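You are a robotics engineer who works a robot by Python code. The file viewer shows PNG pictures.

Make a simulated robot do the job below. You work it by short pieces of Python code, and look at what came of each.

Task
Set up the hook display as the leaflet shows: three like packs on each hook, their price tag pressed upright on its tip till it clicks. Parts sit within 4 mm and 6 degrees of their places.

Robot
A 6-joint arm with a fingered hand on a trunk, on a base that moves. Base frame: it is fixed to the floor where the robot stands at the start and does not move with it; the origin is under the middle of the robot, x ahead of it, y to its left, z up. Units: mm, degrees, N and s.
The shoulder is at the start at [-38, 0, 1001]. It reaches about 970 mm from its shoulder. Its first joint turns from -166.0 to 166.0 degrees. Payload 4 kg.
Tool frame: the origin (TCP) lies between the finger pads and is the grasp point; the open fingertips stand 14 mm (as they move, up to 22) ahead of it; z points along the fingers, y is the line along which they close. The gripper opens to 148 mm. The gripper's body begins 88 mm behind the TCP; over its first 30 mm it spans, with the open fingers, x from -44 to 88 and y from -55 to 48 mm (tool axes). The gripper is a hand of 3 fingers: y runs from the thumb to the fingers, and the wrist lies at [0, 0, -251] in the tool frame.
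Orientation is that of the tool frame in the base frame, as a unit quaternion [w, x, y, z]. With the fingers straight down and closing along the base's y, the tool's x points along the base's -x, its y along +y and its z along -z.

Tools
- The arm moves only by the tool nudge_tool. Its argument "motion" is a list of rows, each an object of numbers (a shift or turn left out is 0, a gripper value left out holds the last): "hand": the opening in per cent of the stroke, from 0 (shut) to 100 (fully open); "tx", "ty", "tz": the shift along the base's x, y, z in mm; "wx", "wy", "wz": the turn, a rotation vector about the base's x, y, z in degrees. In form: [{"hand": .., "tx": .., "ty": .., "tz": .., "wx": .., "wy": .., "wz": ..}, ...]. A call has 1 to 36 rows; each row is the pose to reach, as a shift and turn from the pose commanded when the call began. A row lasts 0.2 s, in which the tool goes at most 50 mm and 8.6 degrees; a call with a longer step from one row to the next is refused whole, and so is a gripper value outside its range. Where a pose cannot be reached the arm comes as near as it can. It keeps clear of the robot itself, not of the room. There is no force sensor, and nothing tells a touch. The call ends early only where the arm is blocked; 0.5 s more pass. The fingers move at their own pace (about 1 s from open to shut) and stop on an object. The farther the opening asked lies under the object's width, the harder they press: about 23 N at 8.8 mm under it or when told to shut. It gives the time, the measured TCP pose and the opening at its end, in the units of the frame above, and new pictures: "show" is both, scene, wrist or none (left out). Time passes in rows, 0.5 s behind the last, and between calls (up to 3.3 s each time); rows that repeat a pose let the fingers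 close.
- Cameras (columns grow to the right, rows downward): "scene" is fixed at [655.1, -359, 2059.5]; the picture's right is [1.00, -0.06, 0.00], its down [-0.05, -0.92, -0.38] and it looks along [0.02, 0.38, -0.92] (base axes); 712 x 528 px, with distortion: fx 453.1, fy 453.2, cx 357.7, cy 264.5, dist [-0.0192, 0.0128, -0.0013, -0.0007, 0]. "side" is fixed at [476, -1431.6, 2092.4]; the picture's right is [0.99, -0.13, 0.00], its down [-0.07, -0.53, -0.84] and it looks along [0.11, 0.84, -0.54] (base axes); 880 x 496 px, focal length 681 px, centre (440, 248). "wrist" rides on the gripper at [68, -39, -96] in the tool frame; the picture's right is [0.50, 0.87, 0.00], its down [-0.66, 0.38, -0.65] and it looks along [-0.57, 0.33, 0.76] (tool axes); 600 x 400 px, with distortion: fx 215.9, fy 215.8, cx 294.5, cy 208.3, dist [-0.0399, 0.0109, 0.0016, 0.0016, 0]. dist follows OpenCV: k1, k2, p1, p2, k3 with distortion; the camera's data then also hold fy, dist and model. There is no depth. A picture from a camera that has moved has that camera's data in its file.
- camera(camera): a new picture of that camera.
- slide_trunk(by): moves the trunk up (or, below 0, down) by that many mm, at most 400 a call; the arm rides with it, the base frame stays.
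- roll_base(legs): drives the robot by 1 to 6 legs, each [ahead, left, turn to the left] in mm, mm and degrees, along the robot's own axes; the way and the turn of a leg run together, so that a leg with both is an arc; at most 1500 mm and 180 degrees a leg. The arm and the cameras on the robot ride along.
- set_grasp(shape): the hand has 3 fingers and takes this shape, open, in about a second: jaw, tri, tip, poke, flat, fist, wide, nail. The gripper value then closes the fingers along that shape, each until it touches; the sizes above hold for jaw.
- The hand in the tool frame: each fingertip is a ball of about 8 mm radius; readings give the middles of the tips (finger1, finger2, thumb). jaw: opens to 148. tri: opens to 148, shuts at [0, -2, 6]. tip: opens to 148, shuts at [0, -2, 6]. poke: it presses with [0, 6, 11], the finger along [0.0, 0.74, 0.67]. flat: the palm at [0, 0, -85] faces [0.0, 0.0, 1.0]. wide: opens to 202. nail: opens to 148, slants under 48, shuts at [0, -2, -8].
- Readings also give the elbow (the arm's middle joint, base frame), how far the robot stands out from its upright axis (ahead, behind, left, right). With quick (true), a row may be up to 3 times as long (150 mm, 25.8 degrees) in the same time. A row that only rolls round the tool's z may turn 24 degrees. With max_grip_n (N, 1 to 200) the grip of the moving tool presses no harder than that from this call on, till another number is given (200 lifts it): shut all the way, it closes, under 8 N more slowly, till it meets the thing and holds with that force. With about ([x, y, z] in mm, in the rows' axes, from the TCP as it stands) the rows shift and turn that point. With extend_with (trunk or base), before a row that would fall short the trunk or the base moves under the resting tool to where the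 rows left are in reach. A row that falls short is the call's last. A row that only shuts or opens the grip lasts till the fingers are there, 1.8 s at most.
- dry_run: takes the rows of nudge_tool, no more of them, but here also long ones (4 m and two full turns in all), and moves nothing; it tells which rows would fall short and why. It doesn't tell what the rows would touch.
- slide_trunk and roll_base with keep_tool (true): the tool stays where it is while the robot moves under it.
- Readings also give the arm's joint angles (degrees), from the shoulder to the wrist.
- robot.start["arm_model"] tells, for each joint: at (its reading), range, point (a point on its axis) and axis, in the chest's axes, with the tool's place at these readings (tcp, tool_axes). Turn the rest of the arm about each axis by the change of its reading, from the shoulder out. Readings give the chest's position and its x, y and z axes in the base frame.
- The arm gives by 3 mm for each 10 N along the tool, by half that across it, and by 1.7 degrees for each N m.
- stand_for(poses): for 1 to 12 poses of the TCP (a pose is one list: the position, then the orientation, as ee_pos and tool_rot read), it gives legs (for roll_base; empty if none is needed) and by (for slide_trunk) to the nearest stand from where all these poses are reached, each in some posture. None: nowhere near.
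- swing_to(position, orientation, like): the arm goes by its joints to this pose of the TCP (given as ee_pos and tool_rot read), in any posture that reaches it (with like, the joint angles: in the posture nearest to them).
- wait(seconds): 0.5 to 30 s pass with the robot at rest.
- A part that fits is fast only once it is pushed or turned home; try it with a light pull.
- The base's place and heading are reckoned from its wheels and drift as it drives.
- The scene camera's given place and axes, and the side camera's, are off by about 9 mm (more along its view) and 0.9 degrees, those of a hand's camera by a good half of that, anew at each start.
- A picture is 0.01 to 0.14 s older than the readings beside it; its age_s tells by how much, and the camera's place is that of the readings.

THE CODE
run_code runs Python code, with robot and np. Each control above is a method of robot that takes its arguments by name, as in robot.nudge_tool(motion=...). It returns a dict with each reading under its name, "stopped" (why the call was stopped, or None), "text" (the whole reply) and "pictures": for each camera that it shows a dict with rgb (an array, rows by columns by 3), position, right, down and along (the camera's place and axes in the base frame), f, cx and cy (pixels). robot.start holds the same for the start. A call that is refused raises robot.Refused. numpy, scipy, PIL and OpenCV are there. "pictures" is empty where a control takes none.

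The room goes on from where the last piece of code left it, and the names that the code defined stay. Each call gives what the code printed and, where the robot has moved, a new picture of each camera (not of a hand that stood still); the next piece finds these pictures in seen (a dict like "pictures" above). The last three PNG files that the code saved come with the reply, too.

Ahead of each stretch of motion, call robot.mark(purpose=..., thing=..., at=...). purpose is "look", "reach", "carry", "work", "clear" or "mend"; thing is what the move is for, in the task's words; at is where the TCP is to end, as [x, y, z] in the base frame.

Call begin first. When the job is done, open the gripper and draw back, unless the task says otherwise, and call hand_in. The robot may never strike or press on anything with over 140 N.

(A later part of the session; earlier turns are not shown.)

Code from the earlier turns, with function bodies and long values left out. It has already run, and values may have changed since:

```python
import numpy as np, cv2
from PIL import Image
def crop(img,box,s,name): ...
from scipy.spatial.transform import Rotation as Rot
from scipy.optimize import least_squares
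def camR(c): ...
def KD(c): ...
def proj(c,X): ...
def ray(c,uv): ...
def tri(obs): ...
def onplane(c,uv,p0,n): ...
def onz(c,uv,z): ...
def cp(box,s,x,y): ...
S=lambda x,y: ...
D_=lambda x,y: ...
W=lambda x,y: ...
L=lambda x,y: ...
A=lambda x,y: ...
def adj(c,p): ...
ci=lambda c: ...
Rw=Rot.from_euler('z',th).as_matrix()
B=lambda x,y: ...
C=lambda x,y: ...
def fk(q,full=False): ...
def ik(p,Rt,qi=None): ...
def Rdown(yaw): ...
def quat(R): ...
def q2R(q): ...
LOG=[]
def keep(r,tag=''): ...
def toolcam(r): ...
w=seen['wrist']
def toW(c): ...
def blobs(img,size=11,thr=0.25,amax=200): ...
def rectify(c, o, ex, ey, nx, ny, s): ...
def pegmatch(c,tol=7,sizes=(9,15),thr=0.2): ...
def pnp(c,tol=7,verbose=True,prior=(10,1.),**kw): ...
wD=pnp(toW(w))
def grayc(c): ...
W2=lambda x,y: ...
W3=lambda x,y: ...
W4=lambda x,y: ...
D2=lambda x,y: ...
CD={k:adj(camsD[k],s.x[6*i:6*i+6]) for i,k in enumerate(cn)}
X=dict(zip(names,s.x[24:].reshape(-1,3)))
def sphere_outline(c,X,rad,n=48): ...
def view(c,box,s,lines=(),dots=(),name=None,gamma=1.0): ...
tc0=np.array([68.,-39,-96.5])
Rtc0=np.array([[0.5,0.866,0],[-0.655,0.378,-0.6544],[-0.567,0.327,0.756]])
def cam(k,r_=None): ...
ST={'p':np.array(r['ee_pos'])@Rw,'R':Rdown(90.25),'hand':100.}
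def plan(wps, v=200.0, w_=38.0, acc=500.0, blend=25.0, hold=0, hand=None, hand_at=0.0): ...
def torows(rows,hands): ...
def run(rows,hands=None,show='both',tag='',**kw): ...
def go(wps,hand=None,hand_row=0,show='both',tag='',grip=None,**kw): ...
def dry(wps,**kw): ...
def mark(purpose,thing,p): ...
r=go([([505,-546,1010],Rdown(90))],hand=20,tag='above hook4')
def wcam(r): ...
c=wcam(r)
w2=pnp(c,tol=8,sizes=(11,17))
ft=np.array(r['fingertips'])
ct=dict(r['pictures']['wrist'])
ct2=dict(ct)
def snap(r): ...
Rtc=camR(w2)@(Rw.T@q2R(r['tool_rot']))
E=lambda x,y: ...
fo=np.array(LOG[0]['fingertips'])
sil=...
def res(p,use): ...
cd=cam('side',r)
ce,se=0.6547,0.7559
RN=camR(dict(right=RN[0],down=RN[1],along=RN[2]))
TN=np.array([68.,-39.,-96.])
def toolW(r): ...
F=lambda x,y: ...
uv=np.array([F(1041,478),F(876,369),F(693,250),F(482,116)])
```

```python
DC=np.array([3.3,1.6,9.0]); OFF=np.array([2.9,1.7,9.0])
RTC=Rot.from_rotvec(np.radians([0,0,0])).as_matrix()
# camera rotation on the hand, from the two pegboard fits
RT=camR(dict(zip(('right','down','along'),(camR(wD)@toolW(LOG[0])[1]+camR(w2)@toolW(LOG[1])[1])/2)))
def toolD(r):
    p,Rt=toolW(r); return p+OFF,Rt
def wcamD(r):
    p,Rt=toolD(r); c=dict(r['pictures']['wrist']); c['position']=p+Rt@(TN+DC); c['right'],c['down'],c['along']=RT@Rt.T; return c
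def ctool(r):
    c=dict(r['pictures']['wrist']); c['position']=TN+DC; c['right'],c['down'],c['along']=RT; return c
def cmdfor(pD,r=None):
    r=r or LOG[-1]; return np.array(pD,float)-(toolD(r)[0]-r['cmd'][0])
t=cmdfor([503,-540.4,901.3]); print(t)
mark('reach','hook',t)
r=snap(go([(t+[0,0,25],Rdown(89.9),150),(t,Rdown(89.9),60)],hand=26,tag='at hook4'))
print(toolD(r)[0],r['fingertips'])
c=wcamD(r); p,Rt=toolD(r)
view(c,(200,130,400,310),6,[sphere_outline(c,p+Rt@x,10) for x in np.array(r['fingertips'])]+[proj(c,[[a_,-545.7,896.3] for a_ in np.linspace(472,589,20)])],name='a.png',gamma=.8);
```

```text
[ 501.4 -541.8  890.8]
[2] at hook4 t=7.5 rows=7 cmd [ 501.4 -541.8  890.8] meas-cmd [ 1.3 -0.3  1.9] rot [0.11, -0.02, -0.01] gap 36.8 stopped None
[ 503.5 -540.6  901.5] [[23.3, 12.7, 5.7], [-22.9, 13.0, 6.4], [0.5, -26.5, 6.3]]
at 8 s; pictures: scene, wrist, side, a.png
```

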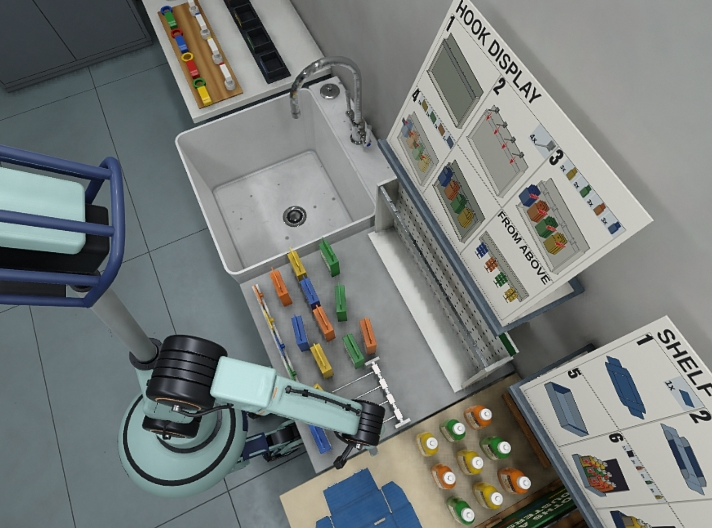

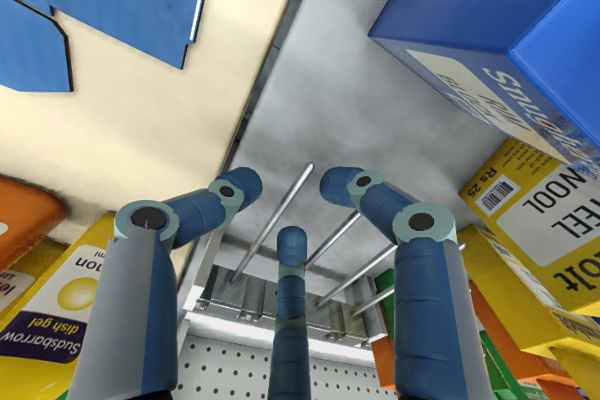

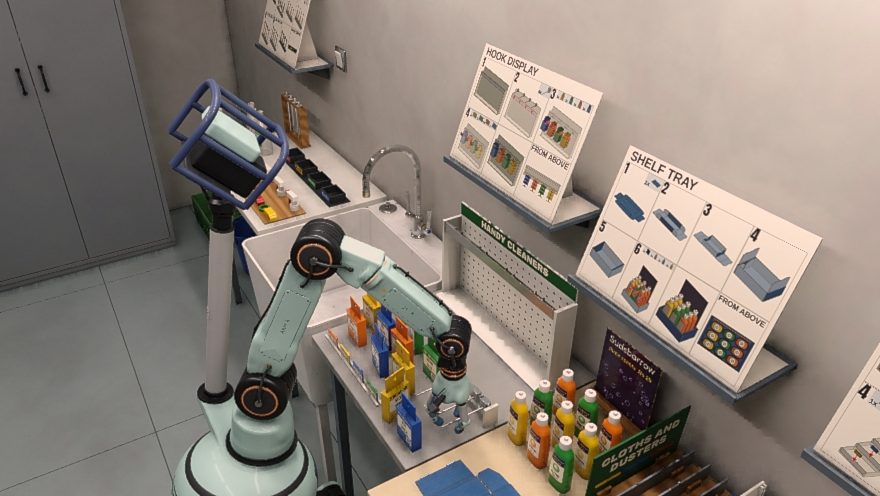

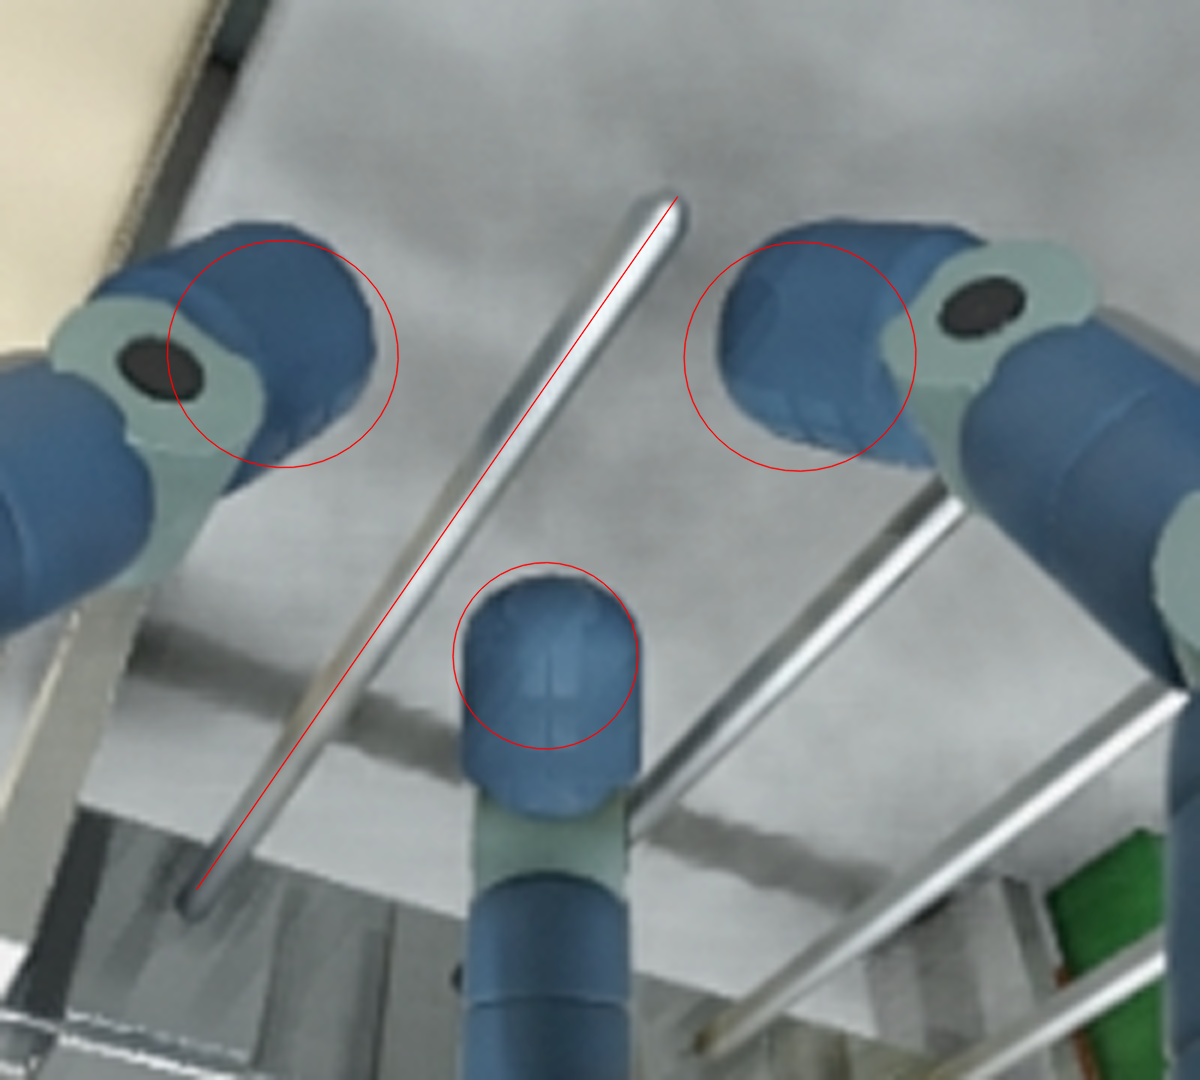

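```python
E2=lambda x,y:cp((200,130),6,x,y); f3=np.array(r['fingertips'])
sil+=[(f3[2],[E2(*p) for p in [(250,222),(300,228),(340,262),(365,305),(375,345),(365,385),(335,425)]]),
(f3[0],[E2(*p) for p in [(840,220),(785,230),(745,265),(722,310),(718,355),(730,395),(770,432)]]),
(f3[1],[E2(*p) for p in [(465,630),(485,600),(520,580),(555,575),(595,583),(625,608),(640,640)]])]
Rtc=RT
for use in ([6,7,8],[3,4,5,6,7,8]):
    s=least_squares(res,[0,0,10,8.5],args=(use,)); print(np.round(s.x,2).tolist(),np.round(s.fun,1))
w3=pnp(wcamD(r),tol=6,sizes=(11,17))
print(robot.camera(camera='wrist')['text'])
for k in (1,2):
    cd=cam('side',LOG[k]); p,Rt=toolD(LOG[k]); u=proj(cd,p)[0]
    view(cd,(u[0]-35,u[1]-45,u[0]+35,u[1]+25),14,[sphere_outline(cd,p+Rt@x,8) for x in np.array(LOG[k]['fingertips'])],name='ab'[k-1]+'.png',gamma=.7)
```

```text
[-4.02, 4.95, 18.06, 9.09] [-0.2 -0.  -0.5 -0.5 -0.   0.   0.2  0.   0.2 -0.1 -0.1 -0.   0.1 -0.2  0.1  0.1 -0.  -0.   0.3  0.4  0.3]
[2.55, 1.99, 8.69, 8.74] [ 2.7  2.   0.5 -1.   1.3 -0.3 -1.6 -1.1  0.5  1.2  0.2 -0.8 -1.3  2.   1.3 -0.2 -1.  -0.8 -0.7 -0.1  2.4  1.2 -0.4 -1.4 -1.7 -1.3 -0.6  0.1 -0.7 -1.3 -1.2
 -0.2  0.7  1.5]
pnp n 31 / 31 rms 0.08 d [0.4, 0.12, -0.46, -0.02, 0.12, -0.04] sd [1.05, 0.58, 2.41, 0.03, 0.34, 0.1]
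taken
at 8 s; pictures: a.png, b.png
```

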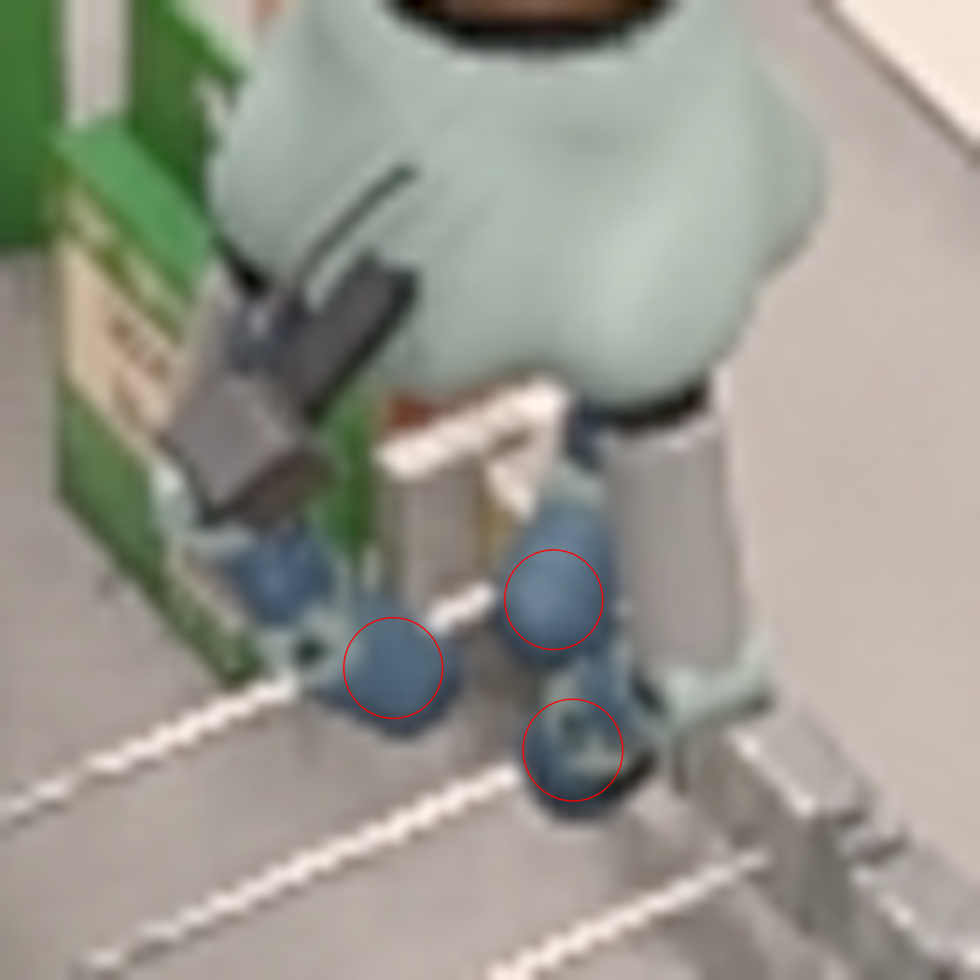

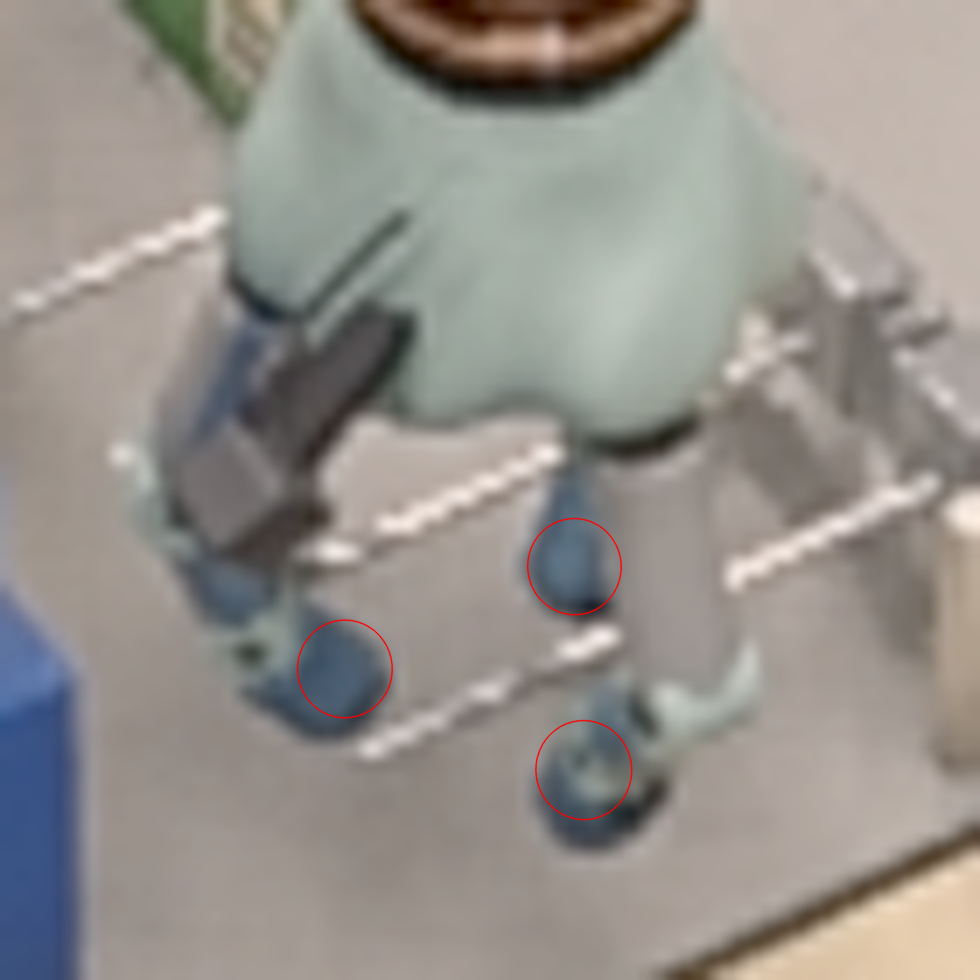

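```python
x=robot.camera(camera='wrist'); print({k:v for k,v in x.items() if k!='pictures'})
n=x['pictures']['wrist']; o=r['pictures']['wrist']
print(n['position'],o['position'],n['age_s'],o['age_s'])
d=np.abs(n['rgb'].astype(int)-o['rgb']).astype(np.uint8)
Image.fromarray(np.vstack([cv2.resize(np.clip(d*4.,0,255).astype(np.uint8),None,fx=1.5,fy=1.5),cv2.resize(n['rgb'],None,fx=1.5,fy=1.5)])).save('a.png')
```

```text
{'stopped': None, 'text': 'taken', 'taken': ''}
[ 627.  -362.7  988.5] [ 627.  -362.7  988.5] 0.1 0.1
at 8 s; pictures: a.png
```

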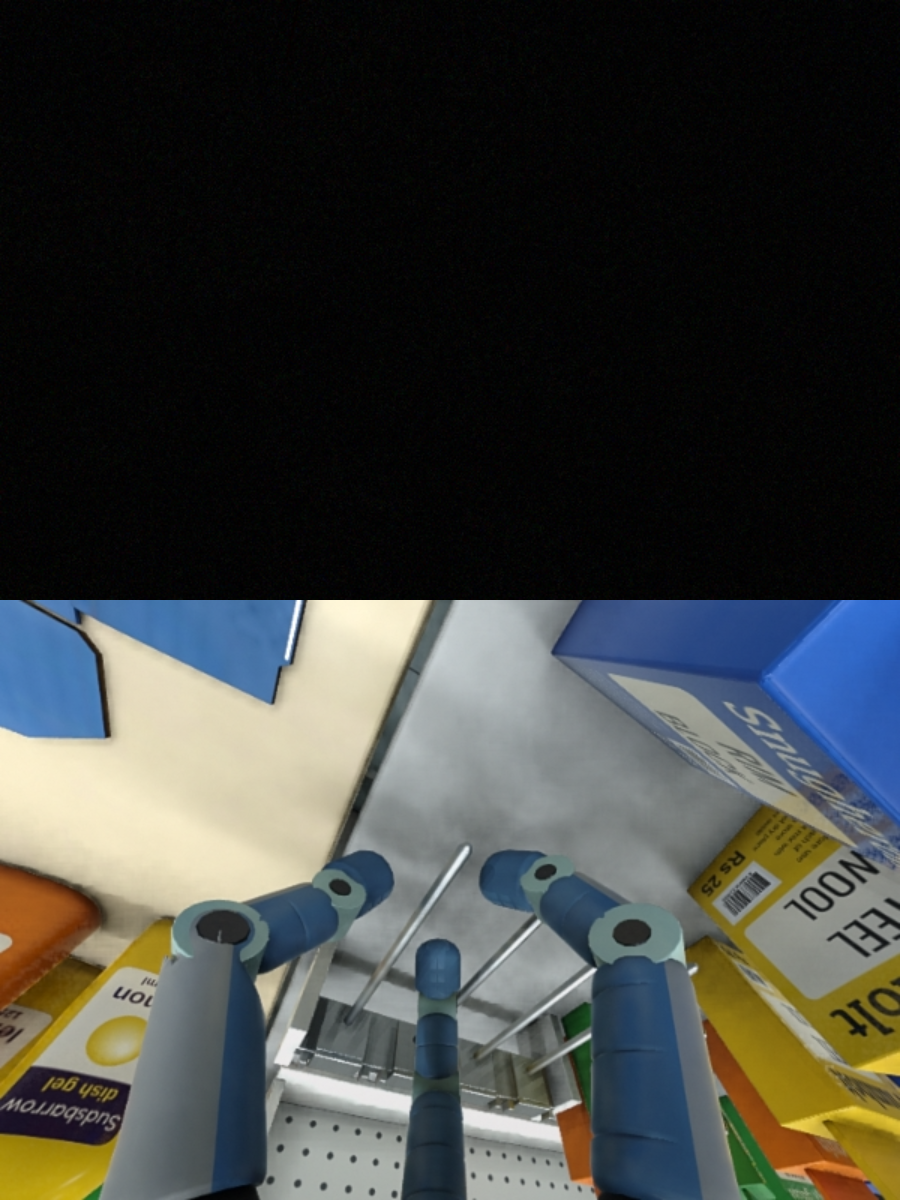

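```python
def hand(h,n=1,tag='',show='both',**kw):
    return run([(ST['p'],ST['R'])]*n,[h]+[None]*(n-1),show,tag,**kw)
r=snap(hand(0,tag='grip hook4'))
print(toolD(r)[0],r['fingertips'])
c=wcamD(r); p,Rt=toolD(r)
view(c,(200,130,400,310),6,[sphere_outline(c,p+Rt@x,9) for x in np.array(r['fingertips'])]+[proj(c,[[a_,-545.7,896.3] for a_ in np.linspace(472,589,20)])],name='a.png',gamma=.8);
```

```text
[3] grip hook4 t=9.6 rows=1 cmd [ 501.4 -541.8  890.8] meas-cmd [-1.3 -4.  -0.7] rot [0.11, -0.02, -0.23] gap 2.7 stopped None
[ 504.8 -542.8  900.2] [[5.8, 0.3, 4.2], [-5.3, -0.2, 4.3], [-0.8, -6.5, 3.7]]
at 10 s; pictures: scene, wrist, side, a.png
```

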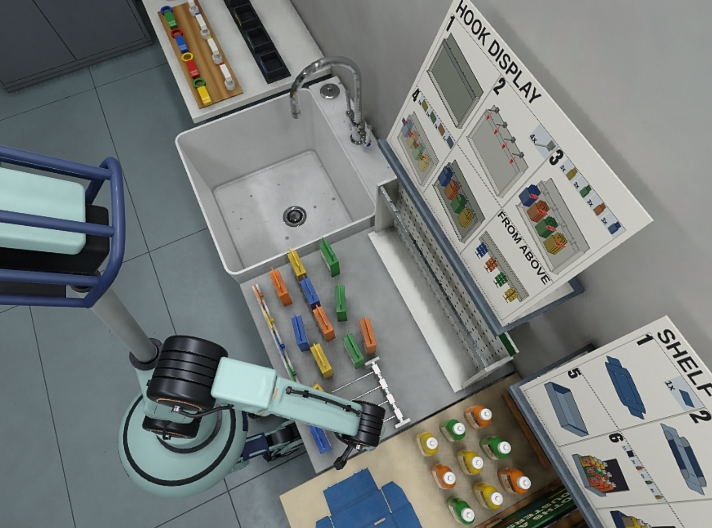

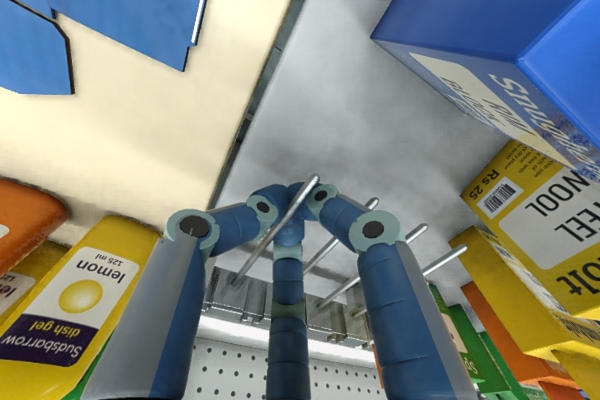

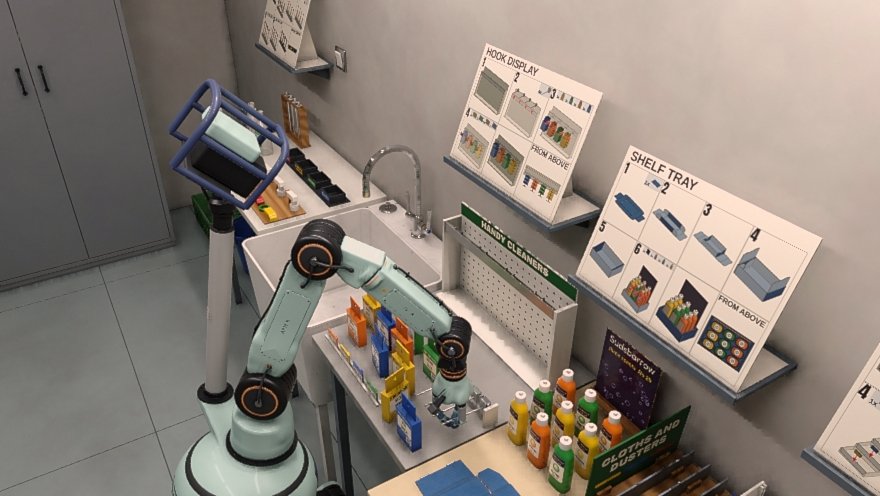

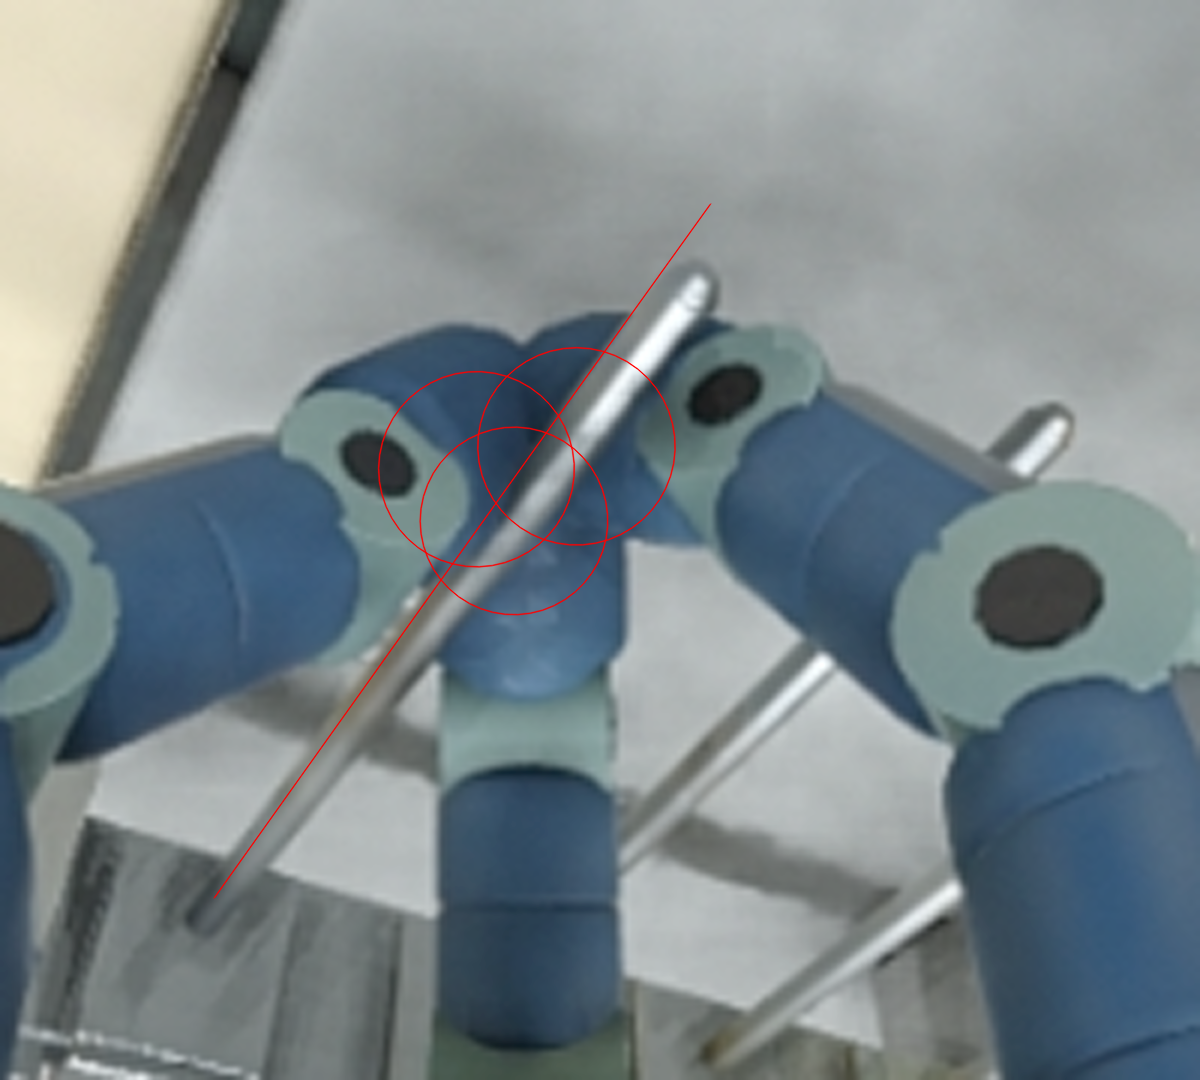

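```python
c=pnp(wcamD(r),tol=6,sizes=(11,17),prior=(1,.15))
for a_ in (473,474,475): print(onplane(c,E2(692,290),[a_,0,0],[1,0,0]))
c2=wcamD(LOG[2]); print('before',onplane(c2,E2(660,218),[474,0,0],[1,0,0]))
print('root now',onplane(c,E2(203,920),[589,0,0],[1,0,0]),'before',onplane(c2,E2(194,905),[589,0,0],[1,0,0]))
cd=cam('side',r); p,Rt=toolD(r); u=proj(cd,p)[0]
view(cd,(u[0]-35,u[1]-45,u[0]+50,u[1]+25),14,[sphere_outline(cd,p+Rt@x,8) for x in np.array(r['fingertips'])]+[proj(cd,[[472,-545.7,896.3],[589,-545.7,896.3]])],name='a.png',gamma=.7)
view(c,(190,220,400,360),6,name='b.png',gamma=.7)
view(c2,(190,220,400,360),6,name='c.png',gamma=.7);
```

```text
pnp n 26 / 26 rms 0.09 d [-0.94, 0.76, -0.32, -0.11, 0.13, 0.03] sd [0.74, 0.51, 0.86, 0.03, 0.12, 0.09]
[ 473.  -546.2  906.3]
[ 474.  -545.4  904.3]
[ 475.  -544.6  902.4]
before [ 474.  -546.1  897.1]
root now [ 589.  -545.5  898.4] before [ 589.  -545.5  898.6]
at 10 s; pictures: a.png, b.png, c.png
```

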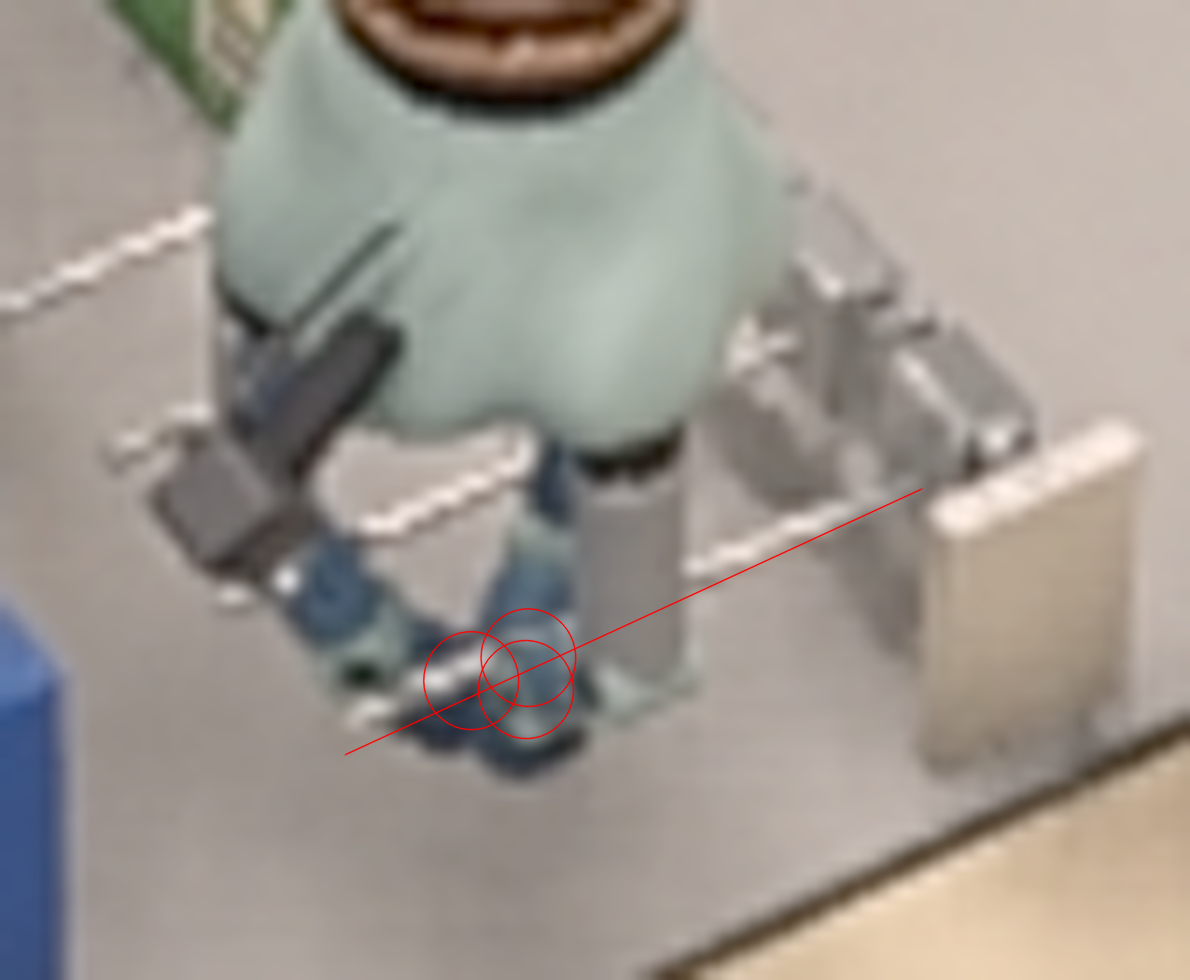

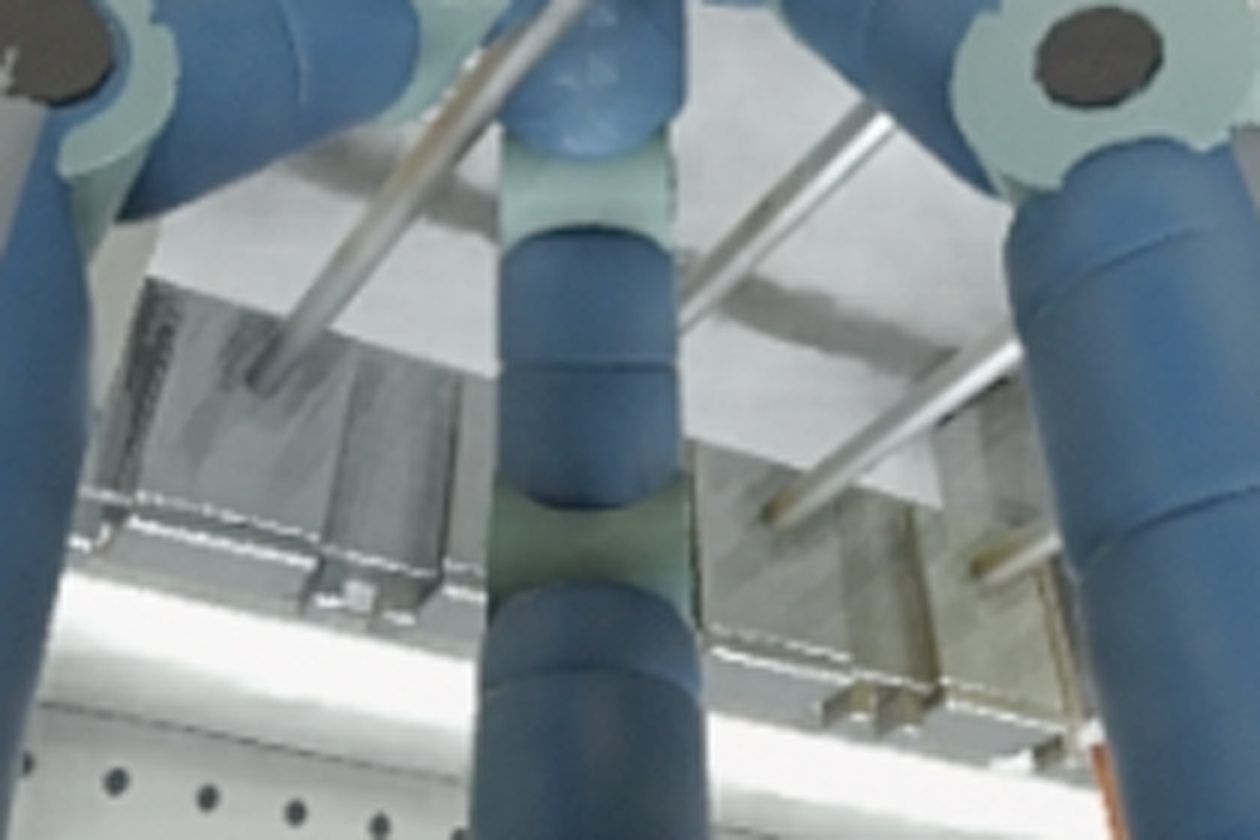

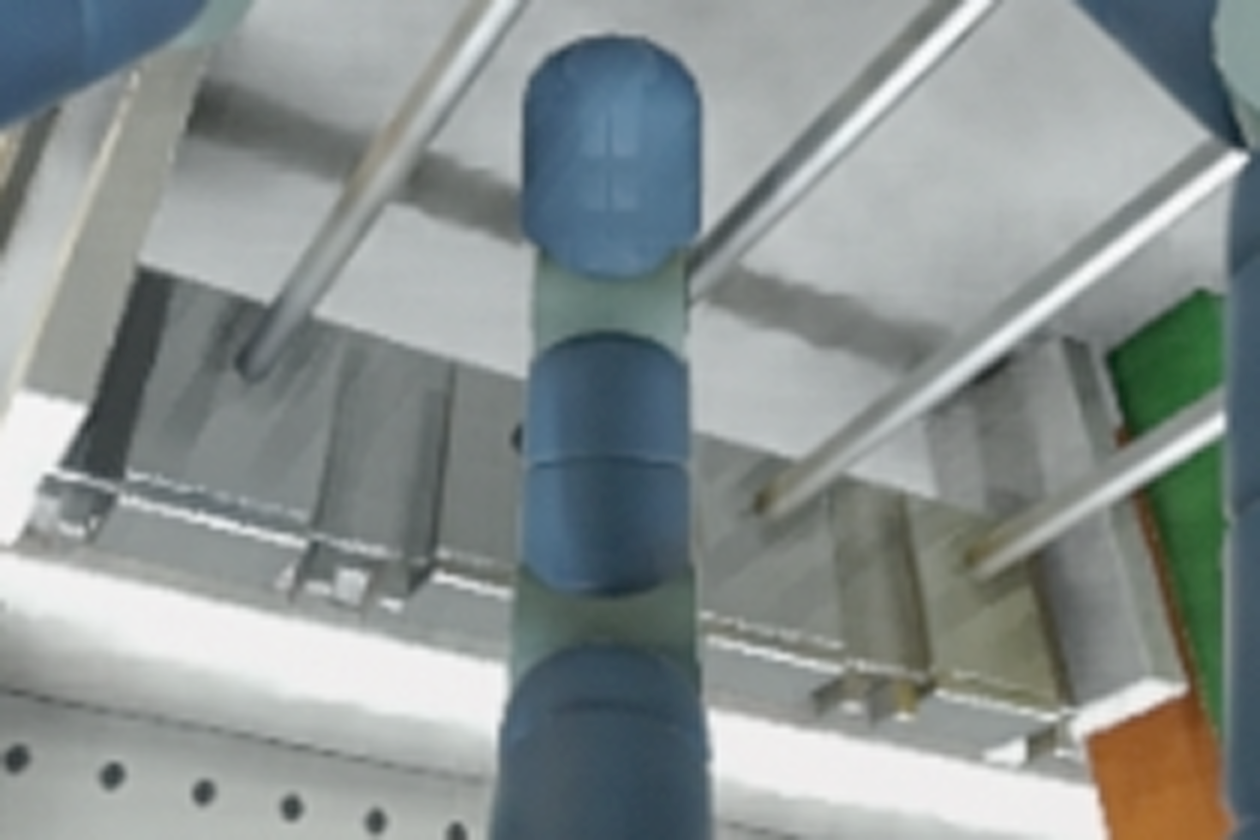

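```python
DC=np.array([3.0,1.6,6.0]); OFF=np.array([2.6,1.7,6.0])
t=ST['p']+[0,0,4.3]
mark('mend','hook',t)
p0=ST['p'].copy();R0=ST['R'].copy()
r=run([(p0,R0),(t,R0),(t,R0)],[18,None,None],tag='regrip open')
print(toolD(r)[0],r['fingertips'])
r=snap(hand(0,n=3,tag='grip hook4',max_grip_n=7))
print(toolD(r)[0],r['fingertips'])
def rodview(r,b,name,z=896.3):
    c=wcamD(r); p,Rt=toolD(r)
    view(c,(200,130,400,310),6,[proj(c,[[a_,b,z] for a_ in np.linspace(472,589,20)])],[proj(c,p+Rt@x)[0] for x in np.array(r['fingertips'])],name=name,gamma=.8)
rodview(LOG[-2],-545.7,'a.png'); rodview(r,-545.7,'b.png')
```

```text
[4] regrip open t=11.2 rows=3 cmd [ 501.4 -541.8  895.1] meas-cmd [-0.  -1.6  0.7] rot [0.0, 0.0, -0.23] gap 27.3 stopped None
[ 504.1 -541.3  902.8] [[17.9, 10.9, 5.3], [-18.2, 10.7, 5.9], [0.5, -21.5, 5.3]]
[5] grip hook4 t=13.1 rows=3 cmd [ 501.4 -541.8  895.1] meas-cmd [-0.2 -2.5  0.7] rot [0.0, 0.0, -0.23] gap 3.2 stopped None
[ 504.1 -542.5  900.2] [[5.1, 1.8, 4.9], [-6.5, 2.2, 5.5], [0.4, -10.2, 5.1]]
at 13 s; pictures: scene, wrist, side, a.png, b.png
```

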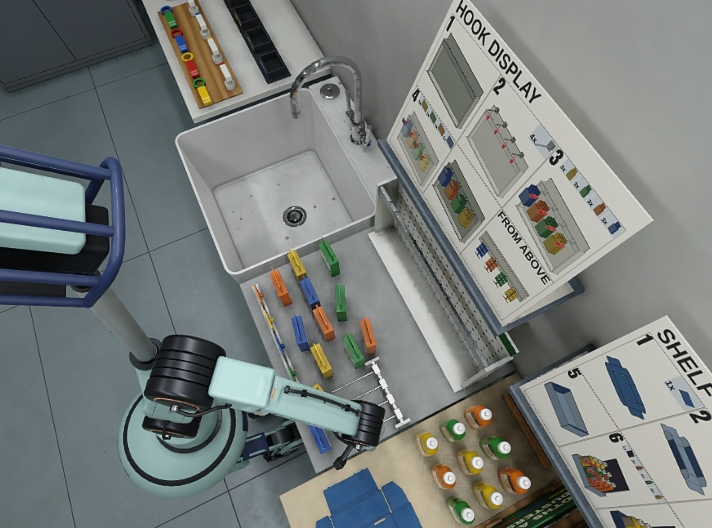

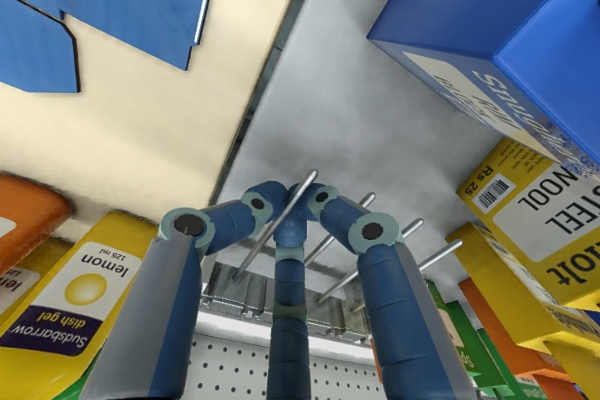

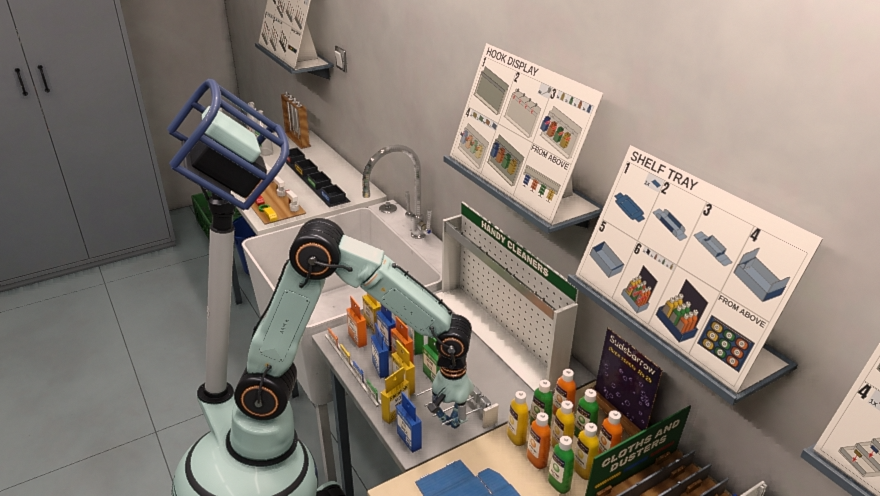

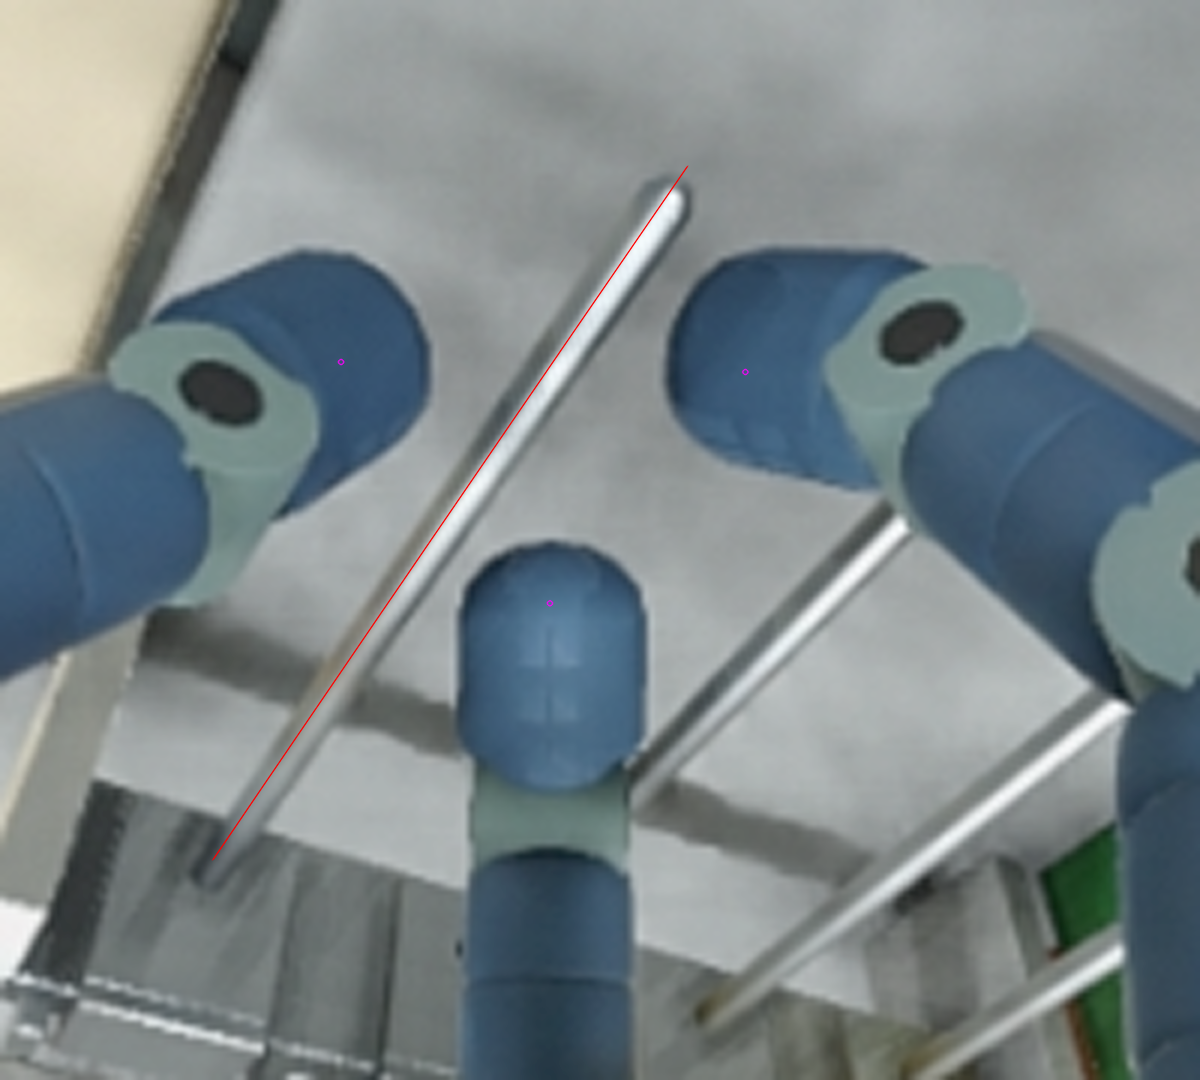

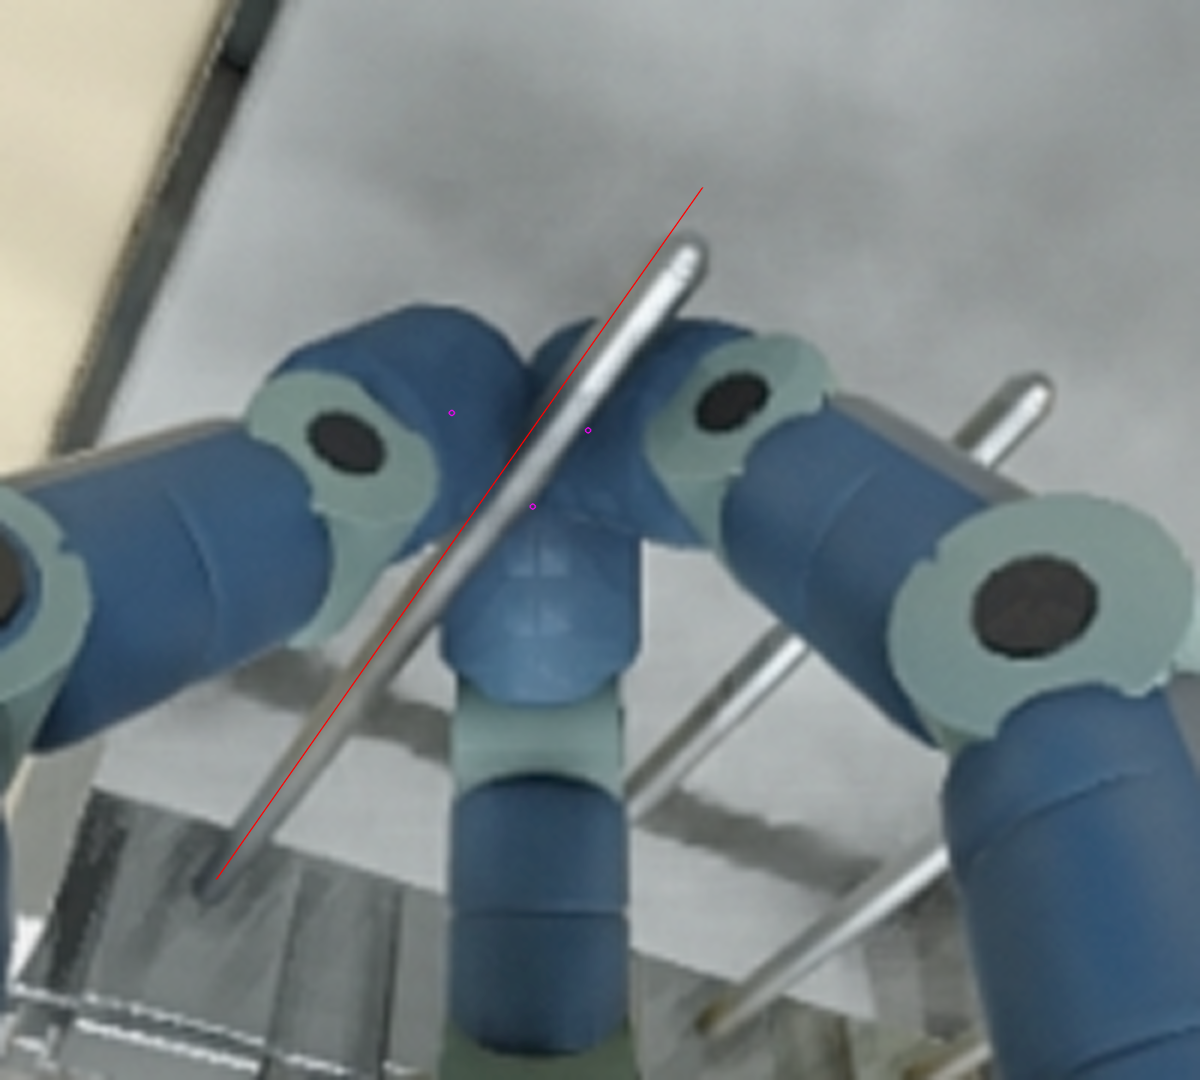

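```python
def conefit(c,uv):
    d=ray(c,np.array(uv)); m=np.linalg.lstsq(d,np.ones(len(d)),rcond=None)[0]; n=np.linalg.norm(m)
    return m/n,np.sqrt(1-1/n**2)
c5=pnp(wcamD(LOG[5]),tol=6,sizes=(11,17),prior=(.7,.1))
c5=wcamD(LOG[5])
tip=onplane(c5,E2(683,262),[474,0,0],[1,0,0]); root=np.array([589,-545.6,896.6]); print('tip',tip)
ax,sa=conefit(c5,[E2(*p) for p in [(400,308),(430,304),(470,313),(500,332),(525,362)]])
print('ang radius',np.degrees(np.arcsin(sa)))
for k,pp in {2:[(250,222),(300,228),(340,262),(365,305),(375,345),(365,385),(335,425)],4:[(300,251),(345,255),(385,280),(415,320),(430,370),(420,410),(385,452)]}.items():
    c=wcamD(LOG[k]); a_,s_=conefit(c,[E2(*p) for p in pp]); p,Rt=toolD(LOG[k])
    for d in (112,116,120,124): print(k,d,Rt.T@(c['position']+d*a_-p),round(d*s_,1),c['position']+d*a_)
c=c5; p,Rt=toolD(LOG[5]); ax=ray(c,E2(424,412)); u=(root-tip)/np.linalg.norm(root-tip)
for d in (110,113,116,119,122):
    x=c['position']+d*ax; print(5,d,Rt.T@(x-p),'dist to rod',np.linalg.norm(np.cross(x-tip,u)).round(1),x)
cd=cam('side',LOG[2]); p2=LOG[2]; u0=proj(cd,toolD(p2)[0]+[0.3,0,3])[0]; bx=(int(u0[0]-35),int(u0[1]-45))
for nm_,a_,b_ in (('thumb',(268,328),(590,797)),('f1',(826,335),(325,678)),('f2',(552,665),(575,562))):
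    x,e=tri([(wcamD(p2),E2(*a_)),(cd,cp(bx,14,*b_))]); p,Rt=toolD(p2); print(nm_,x,Rt.T@(x-p),e)
view(c5,(240,160,340,260),12,name='a.png',gamma=.6)
view(wcamD(LOG[4]),(230,150,350,260),10,name='b.png',gamma=.6);
```

```text
pnp n 26 / 26 rms 0.11 d [-0.84, 0.55, 0.63, 0.0, -0.04, 0.07] sd [0.68, 0.46, 0.65, 0.03, 0.09, 0.08]
tip [ 474.  -547.   905.9]
ang radius 4.85800157893428
2 112 [  3.6 -29.7  -0.9] 9.8 [ 499.5 -570.2  899.4]
2 116 [  1.2 -29.4   2.3] 10.1 [ 501.9 -570.   896.2]
2 120 [ -1.2 -29.1   5.5] 10.5 [ 504.3 -569.7  893. ]
2 124 [ -3.6 -28.8   8.7] 10.8 [ 506.7 -569.4  889.8]
4 112 [  3.9 -24.4  -1.3] 9.6 [ 500.1 -565.7  904.1]
4 116 [  1.5 -23.9   1.9] 9.9 [ 502.5 -565.3  901. ]
4 120 [ -0.9 -23.5   5. ] 10.3 [ 504.9 -564.8  897.8]
4 124 [ -3.3 -23.    8.2] 10.6 [ 507.3 -564.4  894.6]
5 110 [  6.1 -14.8  -4.1] dist to rod 10.7 [ 498.  -557.4  904.3]
5 113 [  4.3 -14.2  -1.7] dist to rod 10.3 [ 499.7 -556.7  902. ]
5 116 [  2.6 -13.6   0.6] dist to rod 10.3 [ 501.5 -556.1  899.6]
5 119 [  0.8 -13.    2.9] dist to rod 10.9 [ 503.3 -555.5  897.3]
5 122 [ -1.  -12.4   5.3] dist to rod 11.9 [ 505.  -554.9  894.9]
thumb [ 503.4 -569.2  891. ] [ -0.3 -28.6   7.5] [array([ 0.2, -1. ]), array([ 0.1, -0.2])]
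f1 [ 478.1 -525.6  893. ] [25.1 14.9  5.5] [array([ 0.3, -0.6]), array([ 0.1, -0.1])]
f2 [ 527.5 -526.4  894.9] [-24.2  14.3   3.6] [array([-0.2, -0.5]), array([-0. , -0.1])]
at 13 s; pictures: a.png, b.png
```

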